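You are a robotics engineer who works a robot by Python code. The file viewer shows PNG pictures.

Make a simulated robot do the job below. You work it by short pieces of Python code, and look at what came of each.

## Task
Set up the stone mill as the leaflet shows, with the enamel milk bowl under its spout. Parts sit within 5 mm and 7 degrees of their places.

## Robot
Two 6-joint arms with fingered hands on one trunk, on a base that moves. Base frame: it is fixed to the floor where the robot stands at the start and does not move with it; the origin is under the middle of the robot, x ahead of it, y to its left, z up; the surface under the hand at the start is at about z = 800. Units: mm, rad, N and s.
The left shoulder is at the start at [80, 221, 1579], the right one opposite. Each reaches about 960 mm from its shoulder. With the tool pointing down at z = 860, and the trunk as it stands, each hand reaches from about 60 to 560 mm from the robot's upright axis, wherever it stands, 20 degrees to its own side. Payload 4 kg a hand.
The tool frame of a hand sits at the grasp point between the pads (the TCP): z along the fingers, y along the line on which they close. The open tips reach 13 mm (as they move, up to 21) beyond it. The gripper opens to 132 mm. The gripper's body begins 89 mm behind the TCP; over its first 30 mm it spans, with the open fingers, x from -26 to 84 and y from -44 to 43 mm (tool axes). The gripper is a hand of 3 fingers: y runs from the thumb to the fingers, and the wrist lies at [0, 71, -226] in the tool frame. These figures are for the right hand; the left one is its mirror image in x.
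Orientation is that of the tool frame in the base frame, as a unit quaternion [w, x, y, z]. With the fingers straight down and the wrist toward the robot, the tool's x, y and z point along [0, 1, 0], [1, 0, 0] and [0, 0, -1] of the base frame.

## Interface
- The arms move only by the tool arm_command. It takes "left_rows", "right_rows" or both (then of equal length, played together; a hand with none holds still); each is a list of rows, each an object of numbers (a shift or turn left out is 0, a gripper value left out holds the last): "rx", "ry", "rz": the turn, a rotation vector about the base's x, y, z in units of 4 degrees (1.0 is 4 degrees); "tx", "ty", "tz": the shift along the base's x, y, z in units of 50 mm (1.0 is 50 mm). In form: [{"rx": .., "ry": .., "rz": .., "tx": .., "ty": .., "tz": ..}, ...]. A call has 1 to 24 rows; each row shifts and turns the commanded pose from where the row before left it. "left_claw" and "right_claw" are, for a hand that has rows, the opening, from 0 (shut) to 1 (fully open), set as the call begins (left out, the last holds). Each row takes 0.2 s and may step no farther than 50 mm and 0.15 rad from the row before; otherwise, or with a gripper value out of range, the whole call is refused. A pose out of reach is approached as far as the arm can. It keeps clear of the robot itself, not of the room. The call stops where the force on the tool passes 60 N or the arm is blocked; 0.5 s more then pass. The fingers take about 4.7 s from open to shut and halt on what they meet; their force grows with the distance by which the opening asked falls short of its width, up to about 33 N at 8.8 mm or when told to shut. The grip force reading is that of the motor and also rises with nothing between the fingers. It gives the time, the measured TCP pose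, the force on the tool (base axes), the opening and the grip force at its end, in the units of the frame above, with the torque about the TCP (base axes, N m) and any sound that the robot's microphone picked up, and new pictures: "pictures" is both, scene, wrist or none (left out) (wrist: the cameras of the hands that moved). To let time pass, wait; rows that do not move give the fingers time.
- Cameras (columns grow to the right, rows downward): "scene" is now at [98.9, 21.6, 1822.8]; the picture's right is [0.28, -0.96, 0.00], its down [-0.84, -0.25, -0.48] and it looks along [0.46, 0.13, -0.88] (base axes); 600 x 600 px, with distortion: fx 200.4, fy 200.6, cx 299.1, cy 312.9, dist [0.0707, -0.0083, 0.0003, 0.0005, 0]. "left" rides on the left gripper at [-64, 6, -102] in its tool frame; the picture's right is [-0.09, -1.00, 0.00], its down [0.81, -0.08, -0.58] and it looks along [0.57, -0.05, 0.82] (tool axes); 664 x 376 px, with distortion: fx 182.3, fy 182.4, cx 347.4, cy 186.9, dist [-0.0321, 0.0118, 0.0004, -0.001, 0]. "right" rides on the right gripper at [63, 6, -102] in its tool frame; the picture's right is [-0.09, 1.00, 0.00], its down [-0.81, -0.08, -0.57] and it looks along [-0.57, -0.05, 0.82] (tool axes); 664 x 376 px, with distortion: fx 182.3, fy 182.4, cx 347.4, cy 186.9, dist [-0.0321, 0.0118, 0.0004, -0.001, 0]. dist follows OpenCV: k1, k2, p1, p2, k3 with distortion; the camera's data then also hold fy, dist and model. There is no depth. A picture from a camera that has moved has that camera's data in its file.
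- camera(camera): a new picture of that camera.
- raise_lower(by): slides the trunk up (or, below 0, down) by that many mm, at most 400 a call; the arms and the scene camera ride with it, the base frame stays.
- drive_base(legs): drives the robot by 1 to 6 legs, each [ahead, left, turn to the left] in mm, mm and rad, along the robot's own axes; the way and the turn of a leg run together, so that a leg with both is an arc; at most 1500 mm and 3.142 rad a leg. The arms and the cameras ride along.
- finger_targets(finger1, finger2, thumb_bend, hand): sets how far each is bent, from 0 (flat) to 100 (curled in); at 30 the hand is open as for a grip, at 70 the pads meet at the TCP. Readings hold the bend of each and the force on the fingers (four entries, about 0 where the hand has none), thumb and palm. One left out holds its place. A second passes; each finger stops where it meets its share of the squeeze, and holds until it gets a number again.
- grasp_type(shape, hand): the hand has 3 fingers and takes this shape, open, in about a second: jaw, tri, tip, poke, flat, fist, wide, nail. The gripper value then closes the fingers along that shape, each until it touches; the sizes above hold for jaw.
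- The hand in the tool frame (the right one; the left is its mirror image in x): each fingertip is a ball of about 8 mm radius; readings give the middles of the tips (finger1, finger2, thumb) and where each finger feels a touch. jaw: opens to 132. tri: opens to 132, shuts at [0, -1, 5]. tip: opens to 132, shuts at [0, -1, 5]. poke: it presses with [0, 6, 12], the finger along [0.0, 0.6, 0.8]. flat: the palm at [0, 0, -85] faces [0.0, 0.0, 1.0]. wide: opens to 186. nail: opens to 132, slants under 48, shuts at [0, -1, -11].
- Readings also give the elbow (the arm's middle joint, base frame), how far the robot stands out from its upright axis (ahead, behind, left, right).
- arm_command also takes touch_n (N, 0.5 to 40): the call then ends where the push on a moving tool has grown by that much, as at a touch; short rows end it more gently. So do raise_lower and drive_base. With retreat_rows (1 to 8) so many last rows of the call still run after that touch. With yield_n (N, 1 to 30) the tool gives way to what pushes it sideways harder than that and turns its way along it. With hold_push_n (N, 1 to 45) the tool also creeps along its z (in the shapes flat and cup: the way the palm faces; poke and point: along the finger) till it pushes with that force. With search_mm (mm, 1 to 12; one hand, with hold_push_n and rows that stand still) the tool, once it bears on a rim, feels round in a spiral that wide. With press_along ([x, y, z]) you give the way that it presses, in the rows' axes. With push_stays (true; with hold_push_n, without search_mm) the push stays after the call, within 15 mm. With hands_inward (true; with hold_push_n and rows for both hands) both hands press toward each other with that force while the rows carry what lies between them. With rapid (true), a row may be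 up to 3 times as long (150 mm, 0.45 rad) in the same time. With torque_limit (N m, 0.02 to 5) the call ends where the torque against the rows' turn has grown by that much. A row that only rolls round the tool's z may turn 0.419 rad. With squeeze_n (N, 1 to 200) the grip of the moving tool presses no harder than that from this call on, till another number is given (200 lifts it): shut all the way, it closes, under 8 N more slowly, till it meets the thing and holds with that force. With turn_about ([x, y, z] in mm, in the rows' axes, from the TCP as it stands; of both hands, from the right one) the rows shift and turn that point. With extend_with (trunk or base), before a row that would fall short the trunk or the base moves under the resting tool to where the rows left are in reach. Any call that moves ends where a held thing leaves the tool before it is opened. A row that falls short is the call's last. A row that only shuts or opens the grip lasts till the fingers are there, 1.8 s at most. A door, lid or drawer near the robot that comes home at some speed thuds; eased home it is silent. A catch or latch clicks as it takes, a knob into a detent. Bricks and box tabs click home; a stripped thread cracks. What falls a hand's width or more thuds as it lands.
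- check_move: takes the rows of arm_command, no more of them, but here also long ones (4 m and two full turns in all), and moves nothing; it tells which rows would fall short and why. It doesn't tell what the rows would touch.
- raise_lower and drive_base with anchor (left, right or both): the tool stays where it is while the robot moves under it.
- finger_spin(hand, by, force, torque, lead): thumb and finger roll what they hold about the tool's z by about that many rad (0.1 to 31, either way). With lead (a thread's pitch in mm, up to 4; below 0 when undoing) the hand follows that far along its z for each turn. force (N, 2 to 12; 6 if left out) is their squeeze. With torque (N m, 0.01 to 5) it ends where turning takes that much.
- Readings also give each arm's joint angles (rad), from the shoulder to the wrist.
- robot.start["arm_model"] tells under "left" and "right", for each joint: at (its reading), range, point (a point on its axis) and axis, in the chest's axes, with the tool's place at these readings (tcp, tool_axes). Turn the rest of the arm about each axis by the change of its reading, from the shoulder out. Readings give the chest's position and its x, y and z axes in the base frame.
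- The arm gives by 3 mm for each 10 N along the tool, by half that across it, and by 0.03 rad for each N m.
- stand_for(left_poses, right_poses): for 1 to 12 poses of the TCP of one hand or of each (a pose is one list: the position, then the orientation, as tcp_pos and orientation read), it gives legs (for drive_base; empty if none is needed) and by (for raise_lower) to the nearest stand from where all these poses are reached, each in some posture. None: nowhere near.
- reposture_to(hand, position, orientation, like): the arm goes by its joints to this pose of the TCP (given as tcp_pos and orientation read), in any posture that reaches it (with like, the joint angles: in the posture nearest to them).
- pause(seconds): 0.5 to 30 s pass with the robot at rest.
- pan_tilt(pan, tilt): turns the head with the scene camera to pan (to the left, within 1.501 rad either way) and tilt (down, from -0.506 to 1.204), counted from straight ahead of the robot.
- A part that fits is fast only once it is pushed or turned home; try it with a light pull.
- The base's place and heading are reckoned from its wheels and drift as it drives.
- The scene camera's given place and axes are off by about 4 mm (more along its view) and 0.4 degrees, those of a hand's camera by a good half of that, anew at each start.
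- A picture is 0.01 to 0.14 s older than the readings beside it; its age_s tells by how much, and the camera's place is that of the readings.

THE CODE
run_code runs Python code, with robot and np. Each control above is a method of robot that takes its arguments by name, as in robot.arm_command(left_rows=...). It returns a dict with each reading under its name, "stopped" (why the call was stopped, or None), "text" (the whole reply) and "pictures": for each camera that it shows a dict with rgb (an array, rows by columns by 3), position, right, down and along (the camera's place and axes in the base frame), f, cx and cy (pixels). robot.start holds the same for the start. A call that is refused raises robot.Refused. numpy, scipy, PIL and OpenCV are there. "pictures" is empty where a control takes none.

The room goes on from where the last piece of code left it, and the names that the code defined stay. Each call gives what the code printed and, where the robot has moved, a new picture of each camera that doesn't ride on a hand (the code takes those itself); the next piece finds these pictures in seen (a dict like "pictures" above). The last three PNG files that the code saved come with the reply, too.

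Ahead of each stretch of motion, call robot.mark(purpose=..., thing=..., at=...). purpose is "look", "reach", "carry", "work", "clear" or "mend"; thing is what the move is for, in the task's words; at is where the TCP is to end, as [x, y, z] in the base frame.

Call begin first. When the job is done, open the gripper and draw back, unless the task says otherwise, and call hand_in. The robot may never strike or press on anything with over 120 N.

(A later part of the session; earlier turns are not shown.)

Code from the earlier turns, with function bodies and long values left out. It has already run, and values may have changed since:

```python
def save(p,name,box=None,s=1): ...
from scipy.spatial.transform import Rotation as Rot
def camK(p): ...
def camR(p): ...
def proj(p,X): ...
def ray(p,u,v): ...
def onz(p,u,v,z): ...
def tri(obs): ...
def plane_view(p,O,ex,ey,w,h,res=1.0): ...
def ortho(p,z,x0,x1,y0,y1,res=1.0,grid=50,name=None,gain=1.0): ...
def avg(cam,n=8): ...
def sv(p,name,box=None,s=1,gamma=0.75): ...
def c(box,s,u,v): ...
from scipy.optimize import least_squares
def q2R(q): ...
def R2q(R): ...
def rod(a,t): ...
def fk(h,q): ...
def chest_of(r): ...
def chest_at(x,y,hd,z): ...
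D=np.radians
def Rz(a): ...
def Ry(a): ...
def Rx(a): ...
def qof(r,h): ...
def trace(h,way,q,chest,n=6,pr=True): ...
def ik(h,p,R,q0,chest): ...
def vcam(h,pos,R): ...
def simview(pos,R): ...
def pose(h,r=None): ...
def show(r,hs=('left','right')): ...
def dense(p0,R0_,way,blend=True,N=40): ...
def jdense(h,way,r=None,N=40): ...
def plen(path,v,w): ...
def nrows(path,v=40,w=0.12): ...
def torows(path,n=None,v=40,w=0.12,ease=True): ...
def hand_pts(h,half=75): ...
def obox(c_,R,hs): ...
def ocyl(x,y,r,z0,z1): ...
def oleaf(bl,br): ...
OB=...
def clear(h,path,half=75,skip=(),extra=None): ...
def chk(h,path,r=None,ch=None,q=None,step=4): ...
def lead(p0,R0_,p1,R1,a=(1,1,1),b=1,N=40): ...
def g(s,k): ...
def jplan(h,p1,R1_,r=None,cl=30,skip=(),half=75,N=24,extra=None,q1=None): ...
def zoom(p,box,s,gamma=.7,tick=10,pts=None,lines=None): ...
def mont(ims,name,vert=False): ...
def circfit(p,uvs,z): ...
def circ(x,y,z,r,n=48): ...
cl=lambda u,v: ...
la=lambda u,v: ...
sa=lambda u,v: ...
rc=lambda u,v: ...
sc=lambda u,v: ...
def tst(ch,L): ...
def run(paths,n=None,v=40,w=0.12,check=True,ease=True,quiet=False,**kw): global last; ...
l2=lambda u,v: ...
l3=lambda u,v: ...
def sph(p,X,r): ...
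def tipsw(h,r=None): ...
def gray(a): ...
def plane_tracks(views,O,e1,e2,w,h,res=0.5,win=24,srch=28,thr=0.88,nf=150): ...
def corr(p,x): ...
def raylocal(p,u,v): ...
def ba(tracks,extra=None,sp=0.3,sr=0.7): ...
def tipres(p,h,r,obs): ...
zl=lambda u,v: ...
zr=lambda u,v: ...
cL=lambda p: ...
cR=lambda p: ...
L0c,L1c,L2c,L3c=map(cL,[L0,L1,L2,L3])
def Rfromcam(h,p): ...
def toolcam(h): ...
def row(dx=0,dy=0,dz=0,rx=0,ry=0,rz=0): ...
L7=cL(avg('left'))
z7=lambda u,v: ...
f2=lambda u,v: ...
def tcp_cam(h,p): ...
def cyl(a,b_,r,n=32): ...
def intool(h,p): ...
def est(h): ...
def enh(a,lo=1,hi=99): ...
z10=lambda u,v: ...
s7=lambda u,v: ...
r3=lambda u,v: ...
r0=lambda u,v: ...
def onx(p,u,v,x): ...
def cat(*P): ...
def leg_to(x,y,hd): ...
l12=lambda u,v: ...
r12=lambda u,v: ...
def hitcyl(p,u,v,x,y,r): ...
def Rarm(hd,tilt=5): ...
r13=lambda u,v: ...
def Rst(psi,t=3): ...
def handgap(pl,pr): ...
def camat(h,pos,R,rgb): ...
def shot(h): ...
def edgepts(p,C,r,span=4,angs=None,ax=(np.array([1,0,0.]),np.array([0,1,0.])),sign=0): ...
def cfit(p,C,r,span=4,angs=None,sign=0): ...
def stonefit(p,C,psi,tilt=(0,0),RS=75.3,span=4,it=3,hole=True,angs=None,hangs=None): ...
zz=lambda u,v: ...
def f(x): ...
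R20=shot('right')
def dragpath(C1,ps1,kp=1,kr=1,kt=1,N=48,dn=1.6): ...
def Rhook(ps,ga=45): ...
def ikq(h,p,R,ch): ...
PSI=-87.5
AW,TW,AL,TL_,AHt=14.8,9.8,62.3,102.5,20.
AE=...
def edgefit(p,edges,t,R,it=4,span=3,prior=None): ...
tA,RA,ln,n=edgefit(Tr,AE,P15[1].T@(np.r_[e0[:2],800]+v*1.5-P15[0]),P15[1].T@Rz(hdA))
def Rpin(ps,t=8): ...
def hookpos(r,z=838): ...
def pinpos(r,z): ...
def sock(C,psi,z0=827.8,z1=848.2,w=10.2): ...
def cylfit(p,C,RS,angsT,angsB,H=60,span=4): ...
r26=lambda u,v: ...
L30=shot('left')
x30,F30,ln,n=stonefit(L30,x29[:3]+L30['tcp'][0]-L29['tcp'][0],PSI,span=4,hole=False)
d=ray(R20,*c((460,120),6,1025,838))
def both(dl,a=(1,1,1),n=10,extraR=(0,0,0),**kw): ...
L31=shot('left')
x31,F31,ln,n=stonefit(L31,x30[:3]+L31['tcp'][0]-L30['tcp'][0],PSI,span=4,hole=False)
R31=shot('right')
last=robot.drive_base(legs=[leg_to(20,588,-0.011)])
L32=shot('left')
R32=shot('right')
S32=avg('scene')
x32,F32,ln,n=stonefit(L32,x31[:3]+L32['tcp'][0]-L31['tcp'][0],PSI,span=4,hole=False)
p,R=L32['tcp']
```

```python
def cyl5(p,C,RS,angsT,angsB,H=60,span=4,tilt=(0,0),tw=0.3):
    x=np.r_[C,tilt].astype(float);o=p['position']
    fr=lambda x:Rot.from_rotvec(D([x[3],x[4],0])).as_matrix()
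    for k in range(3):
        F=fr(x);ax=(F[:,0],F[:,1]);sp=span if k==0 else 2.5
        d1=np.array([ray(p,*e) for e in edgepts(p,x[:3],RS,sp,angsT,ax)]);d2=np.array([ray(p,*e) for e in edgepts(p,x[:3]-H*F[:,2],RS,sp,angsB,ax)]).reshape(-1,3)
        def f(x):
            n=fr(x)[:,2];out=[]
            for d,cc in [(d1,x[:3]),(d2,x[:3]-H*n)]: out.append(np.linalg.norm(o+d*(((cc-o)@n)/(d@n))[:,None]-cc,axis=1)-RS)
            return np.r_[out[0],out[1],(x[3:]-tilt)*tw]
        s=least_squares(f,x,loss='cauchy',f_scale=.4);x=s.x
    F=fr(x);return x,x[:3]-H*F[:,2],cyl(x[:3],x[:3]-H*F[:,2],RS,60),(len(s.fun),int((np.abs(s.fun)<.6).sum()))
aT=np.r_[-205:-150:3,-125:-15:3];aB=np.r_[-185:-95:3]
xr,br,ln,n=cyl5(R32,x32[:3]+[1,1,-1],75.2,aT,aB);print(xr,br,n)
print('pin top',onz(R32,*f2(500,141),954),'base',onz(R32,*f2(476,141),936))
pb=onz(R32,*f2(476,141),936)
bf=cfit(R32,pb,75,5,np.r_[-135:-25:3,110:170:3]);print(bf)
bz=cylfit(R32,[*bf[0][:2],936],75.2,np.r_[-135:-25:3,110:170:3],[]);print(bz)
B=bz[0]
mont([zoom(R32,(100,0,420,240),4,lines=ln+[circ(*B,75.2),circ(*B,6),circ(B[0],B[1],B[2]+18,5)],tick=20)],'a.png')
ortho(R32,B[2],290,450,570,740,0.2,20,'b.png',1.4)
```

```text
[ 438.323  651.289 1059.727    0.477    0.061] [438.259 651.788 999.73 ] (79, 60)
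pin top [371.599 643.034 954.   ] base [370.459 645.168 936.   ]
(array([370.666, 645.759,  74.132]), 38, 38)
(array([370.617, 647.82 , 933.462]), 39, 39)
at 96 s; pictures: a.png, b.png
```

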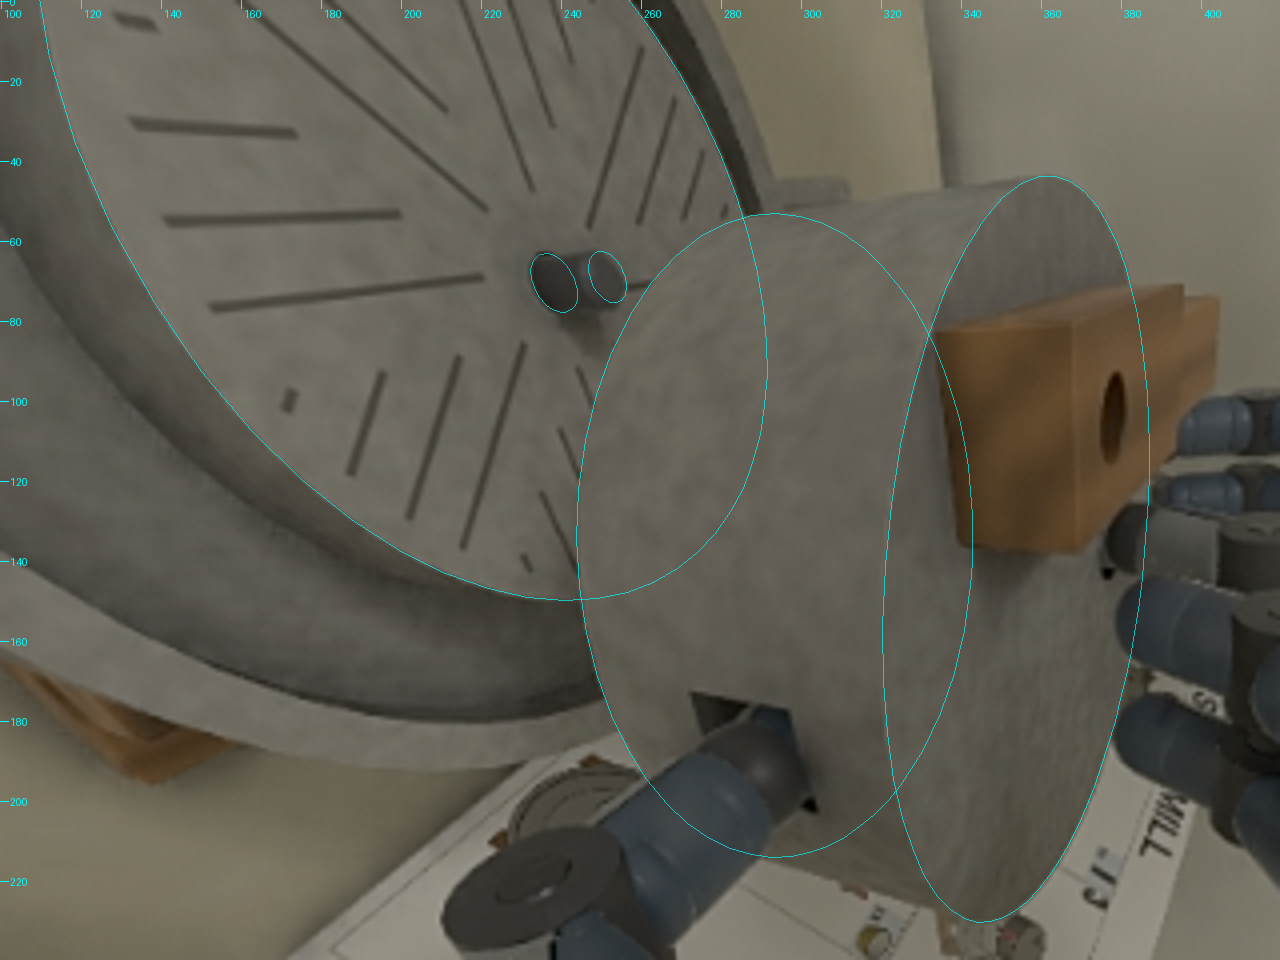

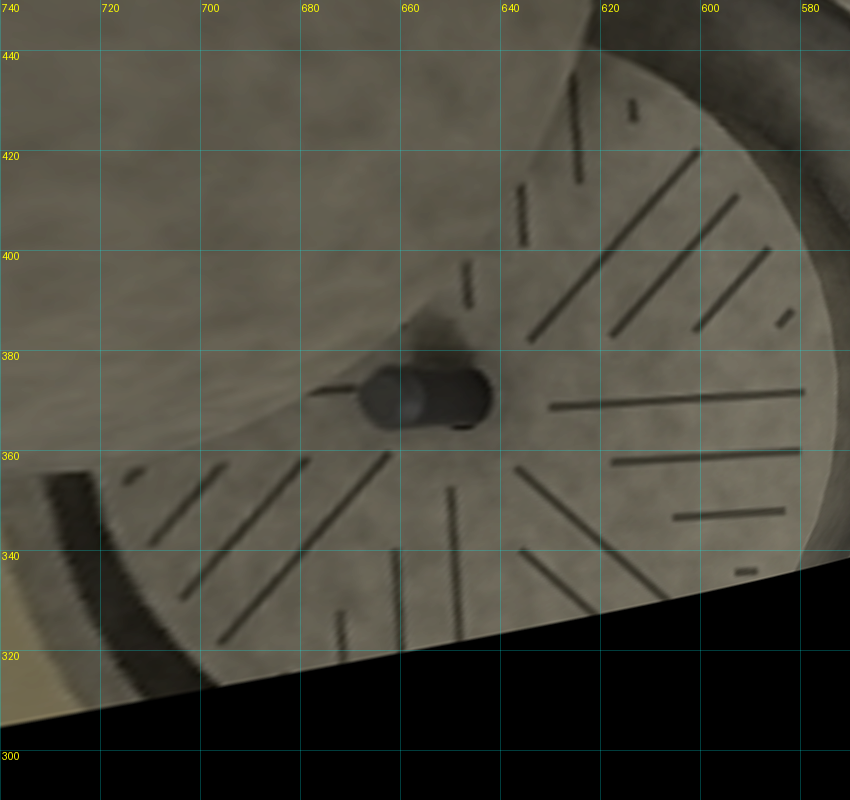

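```python
both([-67.7,-4,-42],(.7,.7,1.3),n=8,extraR=(0,-.5,1))
L33=shot('left');R33=shot('right')
x33,F33,ln,n=stonefit(L33,x32[:3]+L33['tcp'][0]-L32['tcp'][0],PSI,span=4,hole=False);print('left',x33,n)
xr,br,ln,n=cyl5(R33,xr[:3]+R33['tcp'][0]-R32['tcp'][0],75.2,aT,aB);print(xr,br,n)
bz=cylfit(R33,B,75.2,np.r_[-185:-70:2],[],span=3);print(bz, cfit(R33,B,75.2,3,np.r_[-185:-70:2]))
mont([zoom(R33,(170,20,400,240),5,lines=ln+[circ(*B,75.2)],tick=20)],'a.png');sv(L33,'l.png',None,2)
```

```text
t 97.9 stopped: None | base [26.7, 575.2, -0.02] chest [29.3, 574.1, 1583.4] | sound []
  left [ 368.3  706.4 1009.3] z [ 0.    -0.134 -0.991] y [-0.034  0.99  -0.134] F [0.7, 1.5, -15.4] T [0.2, 0.02, 0.01] w 22.6 gf 32.8 ff [15.3, 14.7, 0.0, 0.1, 28.1, 0.1] tips [[-12.2, 18.6, 4.5], [11.6, 18.4, 5.9], [0.1, -18.9, 4.8]] q [ 0.077 -0.346  2.049  0.838 -1.674  1.656]
  right [ 373.   593.7 1022.9] z [-0.03   0.912 -0.408] y [-0.021  0.408  0.913] F [0.3, -2.4, -11.9] T [0.12, 0.02, -0.02] w 42.9 gf 0.0 ff [0.0, 0.1, 0.0, 0.0, 11.2, 0.1] tips [[12.3, 28.9, 5.1], [-11.0, 29.2, 5.5], [0.7, -29.9, 4.2]] q [-0.258 -0.262  1.855  0.443 -1.496 -1.386]
  extra {'left_touch': [[-9.3, 13.8, 5.0], [9.6, 12.7, 4.5], [-0.4, -13.9, 3.0]], 'right_touch': [None, None, [-0.5, -26.7, -5.0]], "left joints allow a turn about the tool's z of": [0.524, -1.222], "right joints allow a turn about the tool's z of": [0.873, -1.396], 'stops so far': 1}
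left [ 369.486  642.834 1020.144    0.886   -0.224  -87.5  ] (93, 0, 80)
[ 370.439  644.819 1017.961    1.137   -0.179] [370.626 646.01  957.973] (86, 71)
(array([370.585, 647.016, 934.406]), 57, 35) (array([371.306, 648.397,  76.002]), 55, 24)
at 98 s; pictures: scene, a.png, l.png
```

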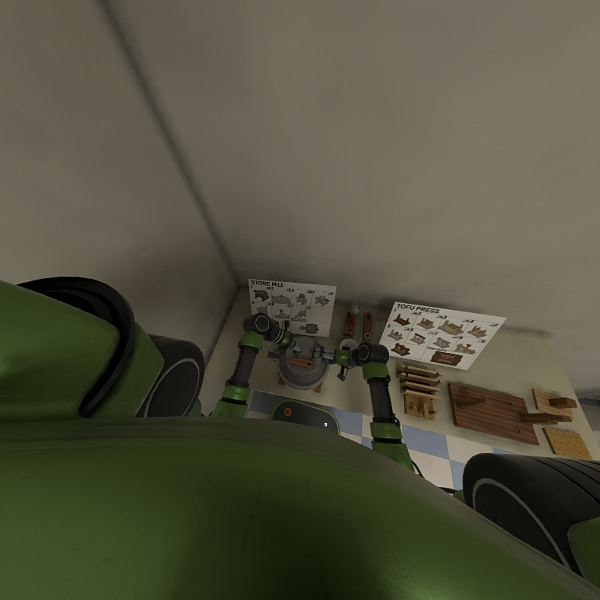

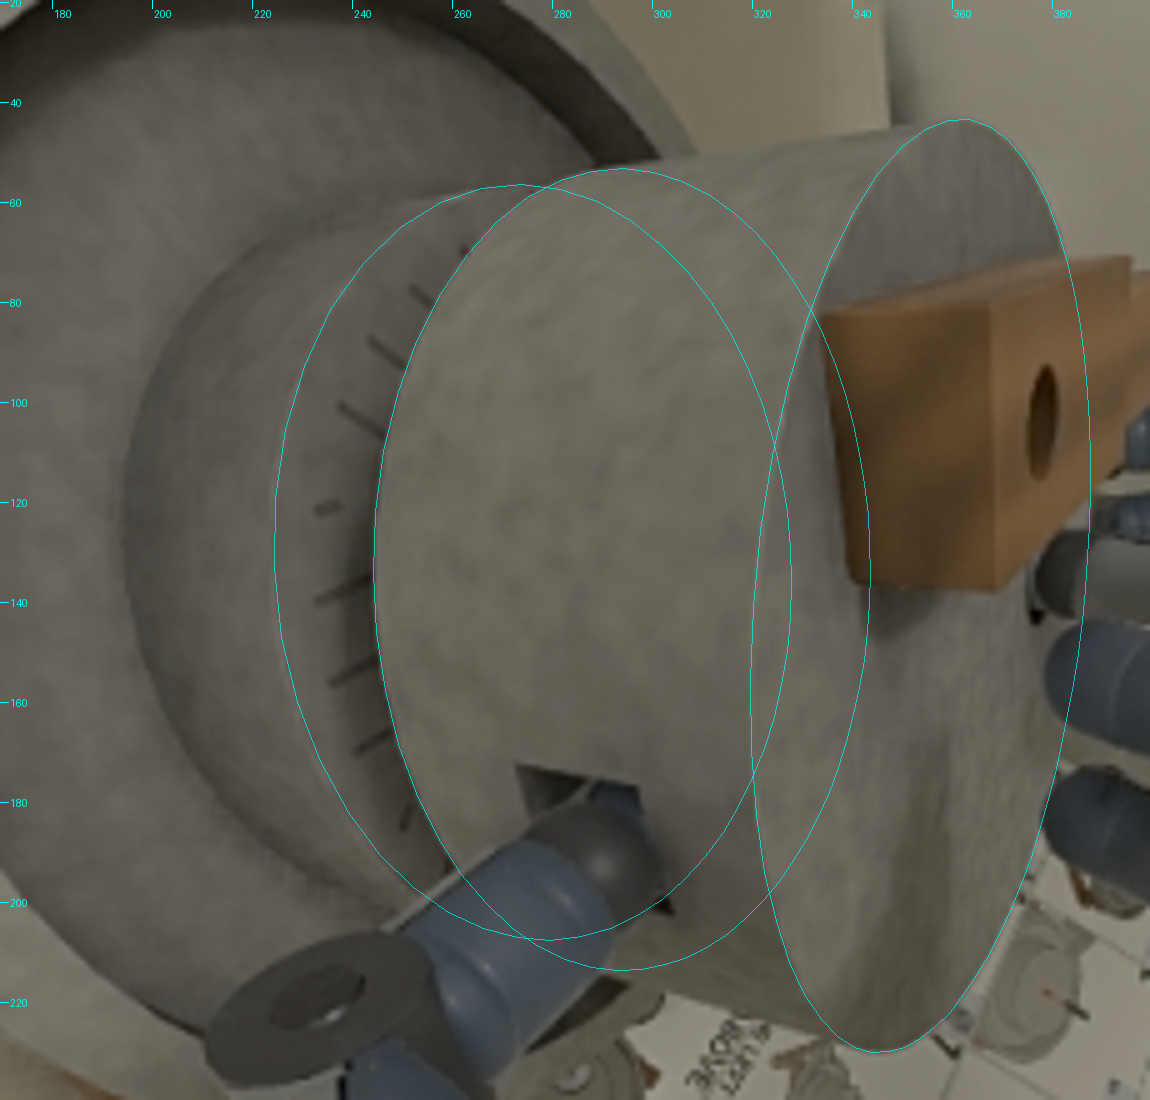

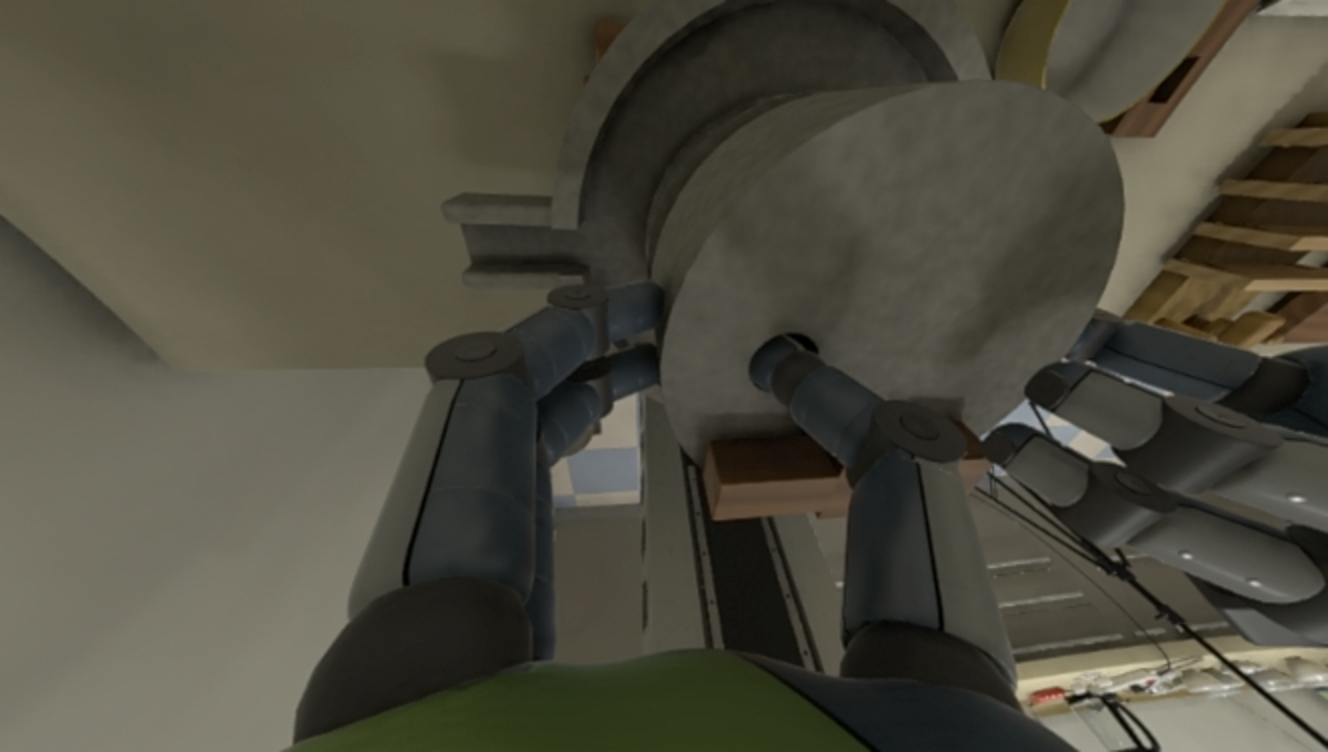

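```python
for z in [915,920,925,930]:
    a=cfit(L7,[372.7,663.4,z],109*(1117-z)/(1117-937.8),5,np.r_[110:150:3,205:290:3,60:85:3]);b_=cfit(L0c,[372.2,663,z],109*(1117-z)/(1117-937.8),5,np.r_[-60:80:3,110:135:3,180:250:3]);print(z,a,b_)
for z in [918,922,926]:
    print('L33',z,cfit(L33,[370,646,z],118,5,np.r_[20:80:2,-45:-25:2]),cfit(L33,[370,646,z],107,4,np.r_[-40:85:2]))
    print('R32',z,cfit(R32,[370,646,z],118,5,np.r_[-110:-20:2]))
r32=lambda u,v:c((100,0),4,u,v);r33=lambda u,v:c((170,20),5,u,v)
for a,b_ in [((210,308),(316,602)),((163,221),(339,405)),((130,123),(369,340)),((289,400),(328,507)),((348,475),(316,602)),((409,520),(331,684)),((463,550),(357,751)),((527,563),(407,817))]:
    print(onz(R32,*r32(*a),B[2]),onz(R33,*r33(*b_),B[2]))
```

```text
915 (array([373.842, 663.815, 122.723]), 45, 40) (array([370.401, 665.119, 123.982]), 74, 64)
920 (array([372.307, 663.628, 119.706]), 45, 41) (array([372.611, 661.342, 120.46 ]), 79, 68)
925 (array([370.937, 663.497, 116.754]), 45, 43) (array([374.824, 657.592, 116.946]), 56, 47)
930 (array([369.439, 663.294, 113.759]), 46, 43) (array([369.253, 661.695, 113.031]), 51, 18)
L33 918 (array([370.774, 645.785, 121.258]), 27, 25) (array([370.886, 645.891, 109.029]), 41, 41)
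R32 918 (array([370.589, 645.115, 120.049]), 29, 28)
L33 922 (array([371.753, 647.403, 118.883]), 28, 24) (array([372.032, 647.571, 106.805]), 40, 39)
R32 922 (array([371.227, 641.27 , 116.599]), 32, 30)
L33 926 (array([372.884, 649.058, 116.46 ]), 28, 25) (array([373.184, 649.267, 104.572]), 39, 38)
R32 926 (array([371.342, 638.209, 114.028]), 31, 29)
[371.61  579.245 933.462] [348.213 582.355 933.462]
[359.855 579.783 933.462] [323.133 597.93  933.462]
[347.897 582.905 933.462] [315.385 606.817 933.462]
[386.334 583.083 933.462] [336.089 590.068 933.462]
[400.397 586.036 933.462] [348.213 582.355 933.462]
[411.261 592.711 933.462] [360.403 579.365 933.462]
[420.378 600.509 933.462] [372.033 578.903 933.462]
[427.991 613.593 933.462] [386.942 582.504 933.462]
at 98 s; pictures: none, as the robot has not moved
```

```python
lr=[row(.5,1.4,-1.5),row(.4,1.0,-2)]+[row(0,0,-2)]*3+[row(0,0,-3)]*5+[row(0,0,-2)]
rr=[row(.5,1.4,-.7),row(.4,1.0,-1.3)]+lr[2:]
last=robot.arm_command(left_rows=lr,right_rows=rr,touch_n=5);show(last)
L34=shot('left');R34=shot('right')
x34,F34,ln,n=stonefit(L34,x33[:3]+L34['tcp'][0]-L33['tcp'][0],PSI,span=4,hole=False);print('left',x34,n)
xr4,br,ln,n=cyl5(R34,xr[:3]+R34['tcp'][0]-R33['tcp'][0],75.2,aT,aB,span=3);print(xr4,br,n)
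mont([zoom(R34,(150,20,400,240),5,lines=ln+[circ(*B,75.2)],tick=20)],'a.png')
```

```text
t 101.1 stopped: stopped in row 11 (left hand): the force on the tool changed by as much as was asked; the commanded pose now lies on the row's line, as far along as the tool got | base [26.7, 575.2, -0.02] chest [29.0, 574.2, 1583.4] | sound []
  left [367.8 708.3 984.3] z [ 0.    -0.138 -0.99 ] y [-0.034  0.99  -0.138] F [1.1, 1.4, -13.6] T [0.12, 0.03, 0.05] w 22.3 gf 32.9 ff [15.5, 14.7, 0.1, 0.0, 28.2, 0.0] tips [[-12.2, 18.6, 4.5], [11.6, 18.4, 5.9], [0.1, -18.9, 4.8]] q [ 0.089 -0.342  1.972  0.836 -1.635  1.595]
  right [373.3 597.1 998.3] z [-0.029  0.911 -0.411] y [-0.022  0.41   0.912] F [-1.5, -1.1, -6.9] T [0.05, 0.02, 0.01] w 41.5 gf 0.1 ff [0.0, 0.0, 0.0, 0.1, 8.0, 0.0] tips [[12.3, 28.9, 5.1], [-11.0, 29.2, 5.5], [0.0, -28.1, 2.7]] q [-0.267 -0.248  1.77   0.443 -1.428 -1.407]
  extra {'left_touch': [[-9.3, 13.8, 5.2], [10.4, 13.7, 4.6], [0.4, -13.9, 2.9]], 'right_touch': [None, None, [0.6, -23.2, -3.5]], "left joints allow a turn about the tool's z of": [0.524, -1.222], "right joints allow a turn about the tool's z of": [1.047, -1.222], 'stops so far': 1, 'stopped in row 11 (left hand)': "the force on the tool changed by as much as was asked; the commanded pose now lies on the row's line, as far along as the tool got"}
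left [369.444 646.141 995.668  -0.04   -0.035 -87.5  ] (95, 0, 76)
[370.036 647.446 994.445  -0.055  -0.092] [370.132 647.388 934.445] (86, 60)
at 101 s; pictures: scene, a.png
```

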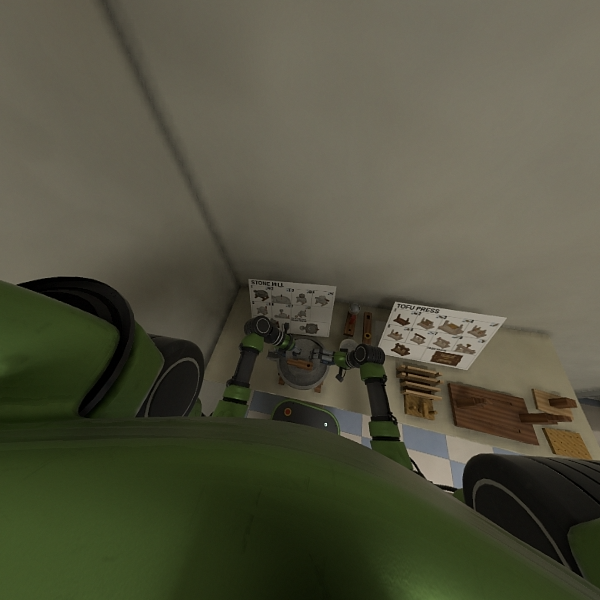

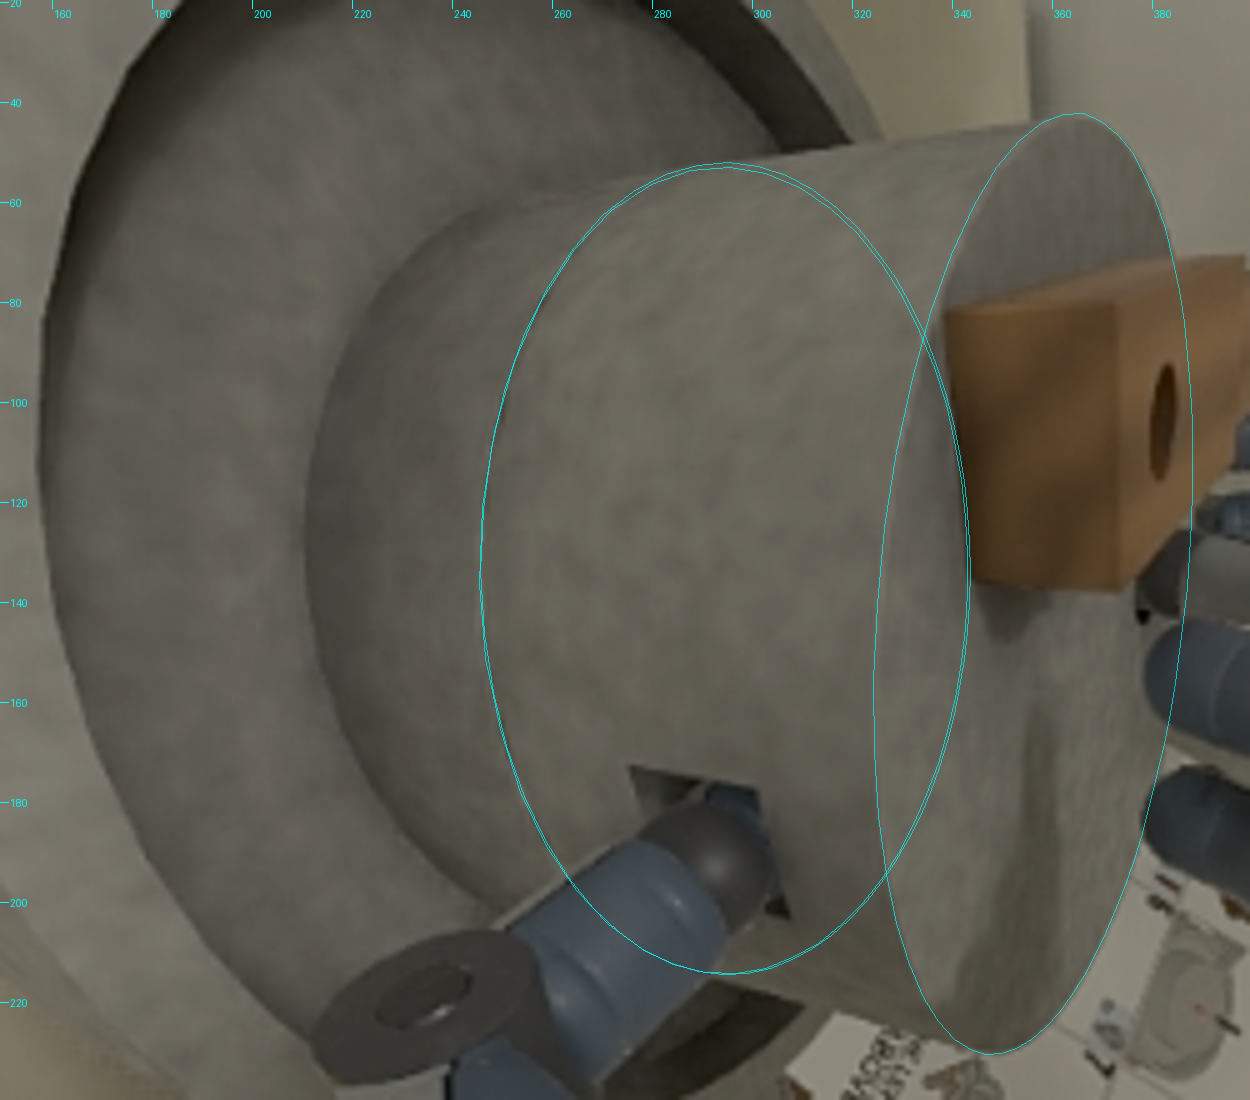

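```python
last=robot.arm_command(left_rows=[row(0,.3,-2),row(0,.3,-1.5)],right_rows=[row(-.3,0,-2),row(0,0,-1.2)]);show(last)
robot.mark(purpose='clear',thing='upper millstone',at=[366,735,1045])
lr=[row(0,1,0),row(0,.6,0),row(0,-.5,4),row(0,-1,6),row(0,-.6,9),row(0,0,13),row(0,8,16),row(0,16,14)]
rr=[row(),row(0,-2,0),row(.1,-4,0),row(.2,-7,0),row(.3,-9,0),row(.3,-10,0),row(.3,-9,0),row(.2,-5,0)]
last=robot.arm_command(left_rows=lr,right_rows=rr,left_claw=0.235);show(last)
L35=shot('left');R35=shot('right')
x35,F35,ln,n=stonefit(L35,x34[:3],-88,span=4);print('left',x35,n)
xr5,br,ln2,n=cyl5(R35,xr4[:3],75.2,aT,aB,span=3);print(xr5,br,n)
zoom(L35,(150,0,600,300),3,lines=ln,tick=20).save('l.png');zoom(R35,(220,20,440,220),5,lines=ln2[:1]+[sock(xr5,-88,956.4,977.2,10.4)],tick=20).save('r.png')
```

```text
t 102.2 stopped: None | base [26.7, 575.2, -0.02] chest [27.1, 575.5, 1582.8] | sound []
  left [367.7 708.4 983.9] z [ 0.    -0.138 -0.99 ] y [-0.034  0.99  -0.138] F [-1.3, 1.1, -5.3] T [0.13, 0.03, 0.05] w 22.7 gf 33.1 ff [15.7, 15.5, 0.0, 0.0, 29.7, 0.1] tips [[-11.6, 17.9, 4.8], [11.6, 18.4, 5.9], [0.1, -18.9, 4.8]] q [ 0.089 -0.339  1.967  0.838 -1.635  1.593]
  right [372.7 596.  995.3] z [-0.029  0.912 -0.41 ] y [-0.022  0.409  0.912] F [-0.3, -1.9, -1.7] T [0.01, -0.01, 0.01] w 40.3 gf 0.0 ff [0.0, 0.0, 0.1, 0.0, 1.6, 0.0] tips [[12.3, 28.9, 5.1], [-11.0, 29.2, 5.5], [-0.2, -25.2, 4.1]] q [-0.269 -0.246  1.763  0.442 -1.422 -1.41 ]
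  extra {'left_touch': [[-10.5, 13.9, 5.1], [9.2, 12.3, 4.3], [-0.6, -14.3, 2.7]], 'right_touch': [None, None, [0.3, -21.2, -1.1]], "left joints allow a turn about the tool's z of": [0.524, -1.222], "right joints allow a turn about the tool's z of": [1.222, -1.222], 'stops so far': 1}
t 106.5 stopped: None | base [26.7, 575.2, -0.02] chest [26.7, 575.2, 1582.7] | sound []
  left [ 369.8  732.1 1043.5] z [ 0.    -0.132 -0.991] y [-0.034  0.991 -0.132] F [-0.2, 0.0, -0.5] T [0.0, 0.02, 0.05] w 32.0 gf 0.0 ff [0.0, 0.0, 0.0, 0.0, 0.0, 0.1] tips [[-11.8, 22.8, 4.9], [11.5, 24.7, 4.9], [0.1, -24.6, 3.6]] q [ 0.176 -0.323  2.128  0.857 -1.817  1.67 ]
  right [373.2 550.  994.9] z [-0.029  0.912 -0.41 ] y [-0.022  0.409  0.912] F [-0.6, -0.2, -0.3] T [0.03, 0.0, -0.01] w 42.2 gf 0.1 ff [0.0, 0.0, 0.0, 0.1, 0.0, 0.1] tips [[12.3, 28.9, 5.1], [-11.0, 29.2, 5.5], [-0.7, -30.3, 3.7]] q [-0.106 -0.264  1.777  0.449 -1.491 -1.557]
  extra {"left joints allow a turn about the tool's z of": [0.175, -1.222], "right joints allow a turn about the tool's z of": [0.873, -1.222], 'stops so far': 1}
left [369.699 645.883 995.52    0.103  -0.209 -87.983] (94, 72, 159)
[369.993 647.296 993.425  -0.121  -0.151] [370.151 647.169 933.425] (78, 51)
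at 107 s; pictures: scene, l.png, r.png
```

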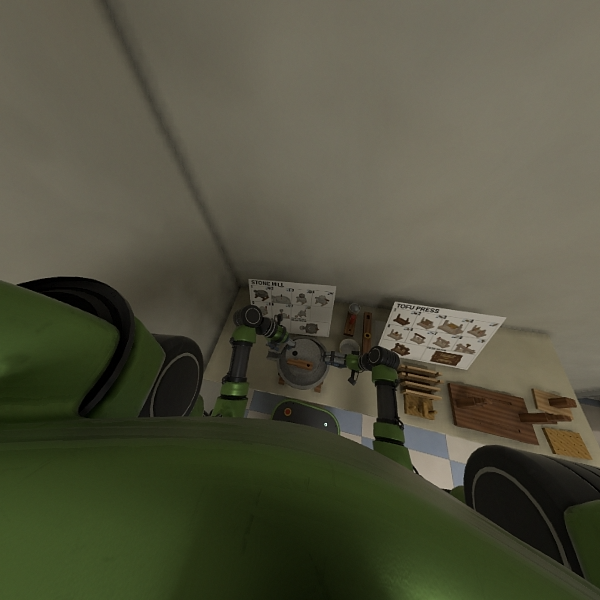

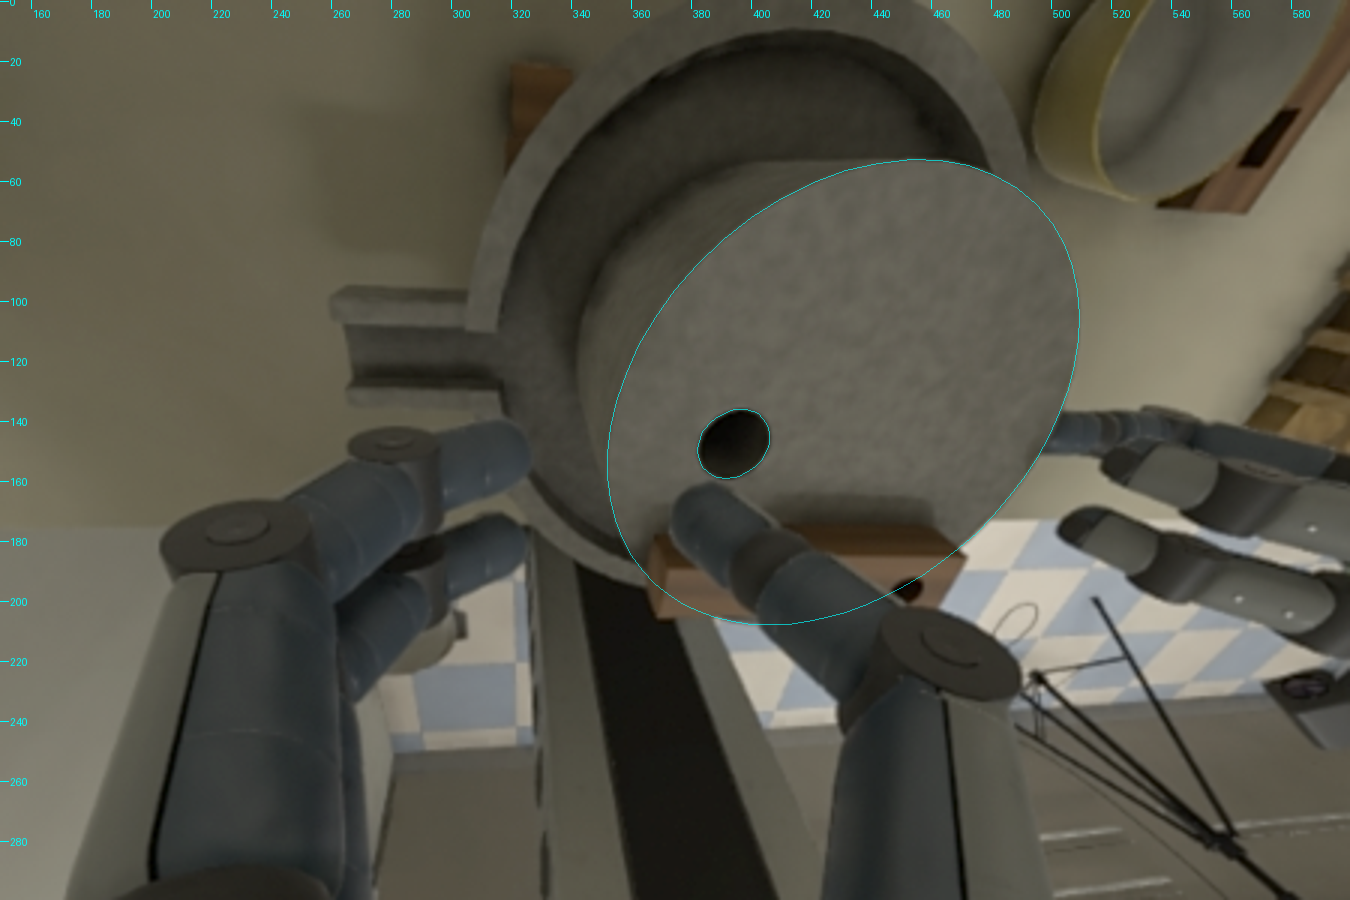

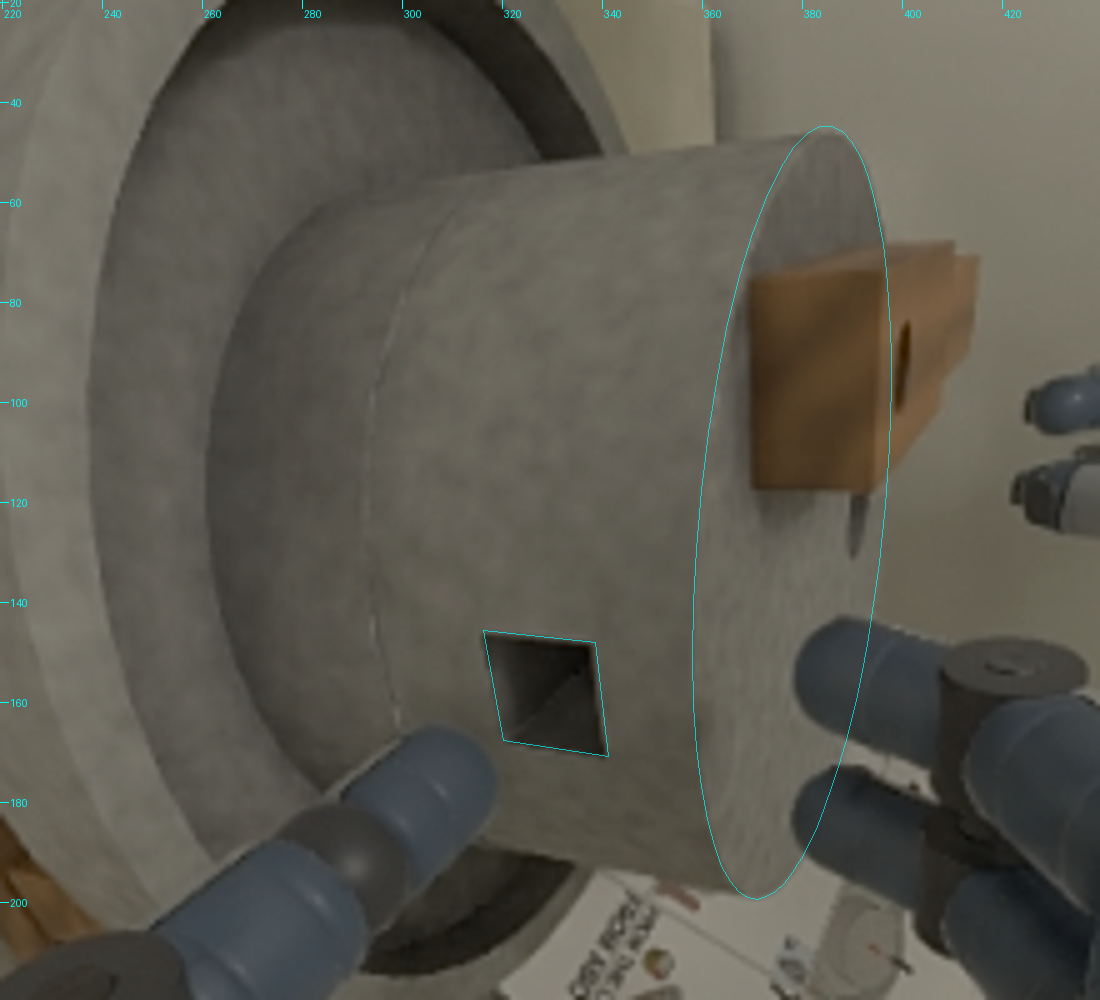

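```python
MC=np.array([370.0,646.9]);PSI=-88.0;ZT=994.3
dxy=np.array([-2.5,-16.3,0])
OB={'leafM':oleaf(np.array([493,975,800])+dxy,np.array([563,570,800])+dxy),'leafT':oleaf(np.array([543,313,800])+dxy,np.array([579,-106,800])+dxy),'post1':ocyl(385,-56,25,800,980),
 'millbase':ocyl(*MC,120,800,920),'stone':ocyl(*MC,75,800,ZT),'boards':obox([420,110,840],np.eye(3),[110,90,50]),'table':OB['table'],
 'peg':ocyl(668,450.5,11,800,894),'hopper':ocyl(737,449,30,800,873),'bowl':ocyl(503,424,52,800,855),'harm':obox([326,649,ZT+10],np.eye(3),[16,52,10])}
Fs=Rz(PSI+180);tW=np.r_[MC,ZT]+Fs@[-48,43,0]
Rg=Rarm(PSI+180,5);pg=tW+Fs@[26,0.5,16];print(pg)
pr=lead(*est('right'),pg+[0,-3,42],Rg,(1.3,2.0,.45),1)
E,Mg,Q=chk('right',pr);print(E.max(),Mg,Q[-1],clear('right',pr,half=36),nrows(pr));print(handgap(([pose('left')[0]]*2,[pose('left')[1]]*2),pr))
ch=chest_of(last);print(tst(ch,[('out','right',[376,480,1040],Rg),('pre','right',[376,485,972],Rg),('in','right',[374,536,972],Rg)]))
```

```text
[ 327.294  623.395 1010.3  ]
0.0 [0.52 0.49 0.48 0.48 0.48 0.49 0.48 0.45 0.45 0.45 0.47] [-1.021 -0.214  2.094 -0.518 -1.403 -2.186] {'millbase': (31, 's0.00', 'pt2'), 'stone': (21, 's0.45', 'pt2'), 'harm': (26, 's0.05', 'pt0')} 17
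[93. 86. 80. 75. 70. 66. 63. 61. 59. 48. 32.]
out:0.36 pre:0.43 in:0.62
at 107 s; pictures: none, as the robot has not moved
```

```python
robot.mark(purpose='reach',thing='handle arm of the stone mill',at=[float(x) for x in np.round(pg)])
run({'right':pr},right_claw=0.38)
R36=shot('right');L36=shot('left')
t36,F36,ln,n=edgefit(R36,AE,tW,Fs,span=4,prior=lambda x:x[3:5]*20);print(t36,n)
print(cylfit(R36,[*MC,ZT],75.2,np.r_[-150:60:3],[],span=3))
mont([zoom(R36,(200,40,420,240),5,lines=ln+[circ(*MC,ZT,75.2)],tick=20)],'a.png')
```

```text
t 110.5 stopped: None | base [26.7, 575.2, -0.02] chest [26.6, 575.6, 1582.7] | sound []
  right [ 327.3  621.7 1052.8] z [-0.007  0.087 -0.996] y [-0.999 -0.038  0.004] F [-0.3, 0.2, 0.0] T [0.0, 0.02, -0.02] w 49.8 gf 0.1 ff [0.0, 0.0, 0.1, 0.1, 0.0, 0.0] tips [[11.9, 33.9, 5.4], [-12.6, 33.0, 4.7], [0.0, -33.7, 4.8]] q [-1.028 -0.216  2.105 -0.518 -1.41  -2.187]
  extra {"right joints allow a turn about the tool's z of": [0.873, -0.698], 'stops so far': 1}
[330.804 598.403 994.627] (100, 0.41, array([ 0.003,  0.   , -0.268]))
(array([372.092, 648.156, 992.252]), 57, 42)
at 111 s; pictures: scene, a.png
```

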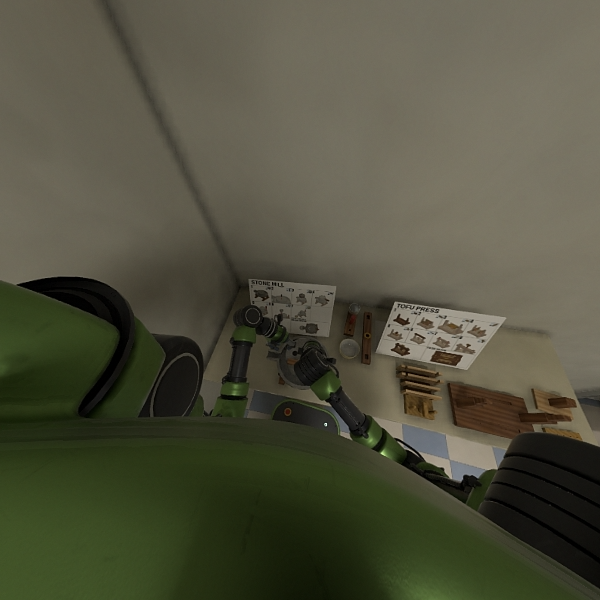

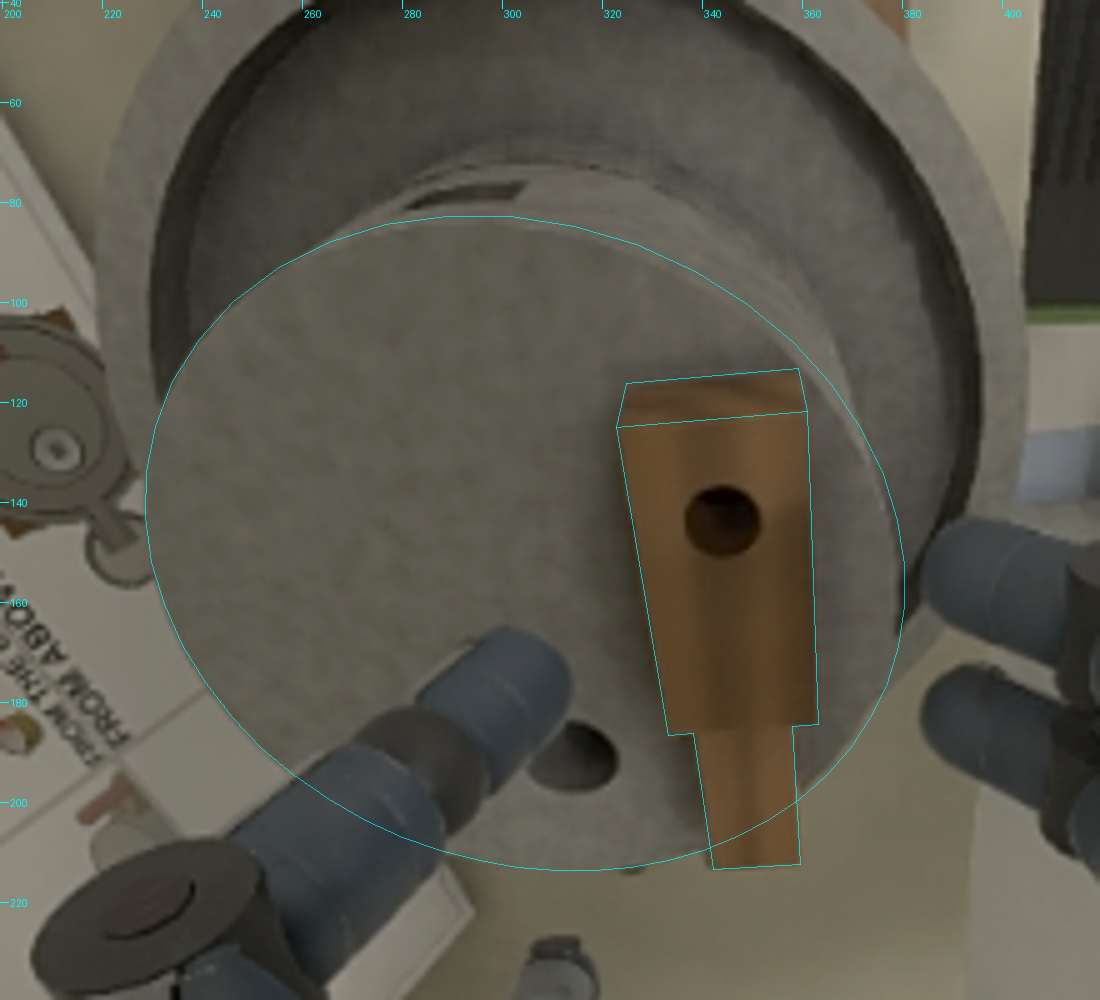

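```python
pg=t36+F36@[27,-0.6,0];pg[2]=1009.3
run({'right':lead(*est('right'),pg,Rarm(PSI+180-.2,5),(.6,.6,1),.6)},v=16)
last=robot.arm_command(right_rows=[row()]*3,right_claw=0,squeeze_n=200);show(last,['right'])
R37=shot('right');Tr=intool('right',R37);tA,RA,ln,n=edgefit(Tr,AE,tA,RA);print(tA,n)
mont([zoom(Tr,(295,115,405,255),6,lines=ln)],'a.png')
def armpose(r,dz=0,lat=0,C=None,zs=None):
    # tenon tip at radius r from the mill's axis
    C=MCr if C is None else C;F=Rz(PSI+180);R=F@RA.T
    t=np.r_[C,(ZS if zs is None else zs)-10+dz]+F@[-r-TL_,lat,0];return t-R@tA,R
MCr=np.array([371.5,647.3]);ZS=966.8
p,R=R37['tcp'];p1,R1_=armpose(92)
pr=cat(lead(p,R,[p[0]+3,p[1]-12,p[2]+16],R,(2,2,.6),1,N=8),lead(np.array([p[0]+3,p[1]-12,p[2]+16]),R,[p1[0],p1[1]+8,p[2]+14],R1_,(1,1,1),1,N=24),lead(np.array([p1[0],p1[1]+8,p[2]+14]),R1_,p1,R1_,(1,.4,1.3),1,N=12))
ext=[(tA+RA@np.array(x),0.) for x in [(TL_,TW,0),(TL_,-TW,0),(TL_,0,0),(0,0,0)]]
del OB['harm'];print(p1,clear('right',pr,half=22,extra=ext),chk('right',pr)[1].min(),nrows(pr,30))
```

```text
t 111.8 stopped: None | base [26.7, 575.2, -0.02] chest [26.1, 574.7, 1584.4] | sound []
  right [ 329.6  623.8 1009.9] z [-0.001  0.088 -0.996] y [-1.    -0.03  -0.001] F [-0.3, -0.3, -0.1] T [-0.04, -0.01, -0.01] w 49.8 gf 0.1 ff [0.1, 0.0, 0.0, 0.0, 0.0, 0.0] tips [[11.9, 33.9, 5.4], [-12.6, 33.0, 4.7], [0.0, -33.7, 4.8]] q [-1.03  -0.223  1.981 -0.543 -1.3   -2.108]
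  extra {"right joints allow a turn about the tool's z of": [1.047, -0.698], 'stops so far': 1}
t 113.7 stopped: None | base [26.7, 575.2, -0.02] chest [26.1, 574.8, 1584.4] | sound []
  right [ 329.8  623.9 1009.9] z [-0.001  0.088 -0.996] y [-1.    -0.03  -0.001] F [0.0, -0.3, 0.9] T [-0.02, 0.04, 0.0] w 28.0 gf 32.6 ff [16.3, 16.1, 0.0, 0.0, 32.2, 0.0] tips [[12.4, 21.7, 4.5], [-11.5, 22.0, 5.1], [-0.4, -17.9, 2.1]] q [-1.03  -0.223  1.981 -0.543 -1.3   -2.108]
  extra {'left_mean force': [-0.11, 0.15, 0.1], 'right_mean force': [-0.04, 0.07, 0.23], 'right_touch': [[12.0, 16.5, 3.6], [-11.2, 17.5, 5.5], [0.4, -12.9, 2.8]], "right joints allow a turn about the tool's z of": [1.047, -0.698], 'stops so far': 1}
[27.413  1.93  11.551] (103, 0.33, array([ 1.727, -0.412, -0.479]))
[379.627 479.167 970.866] {'millbase': (37, 's1.00', 'pt10'), 'stone': (0, 's0.00', 'pt10')} 0.34 9
at 114 s; pictures: scene, a.png
```

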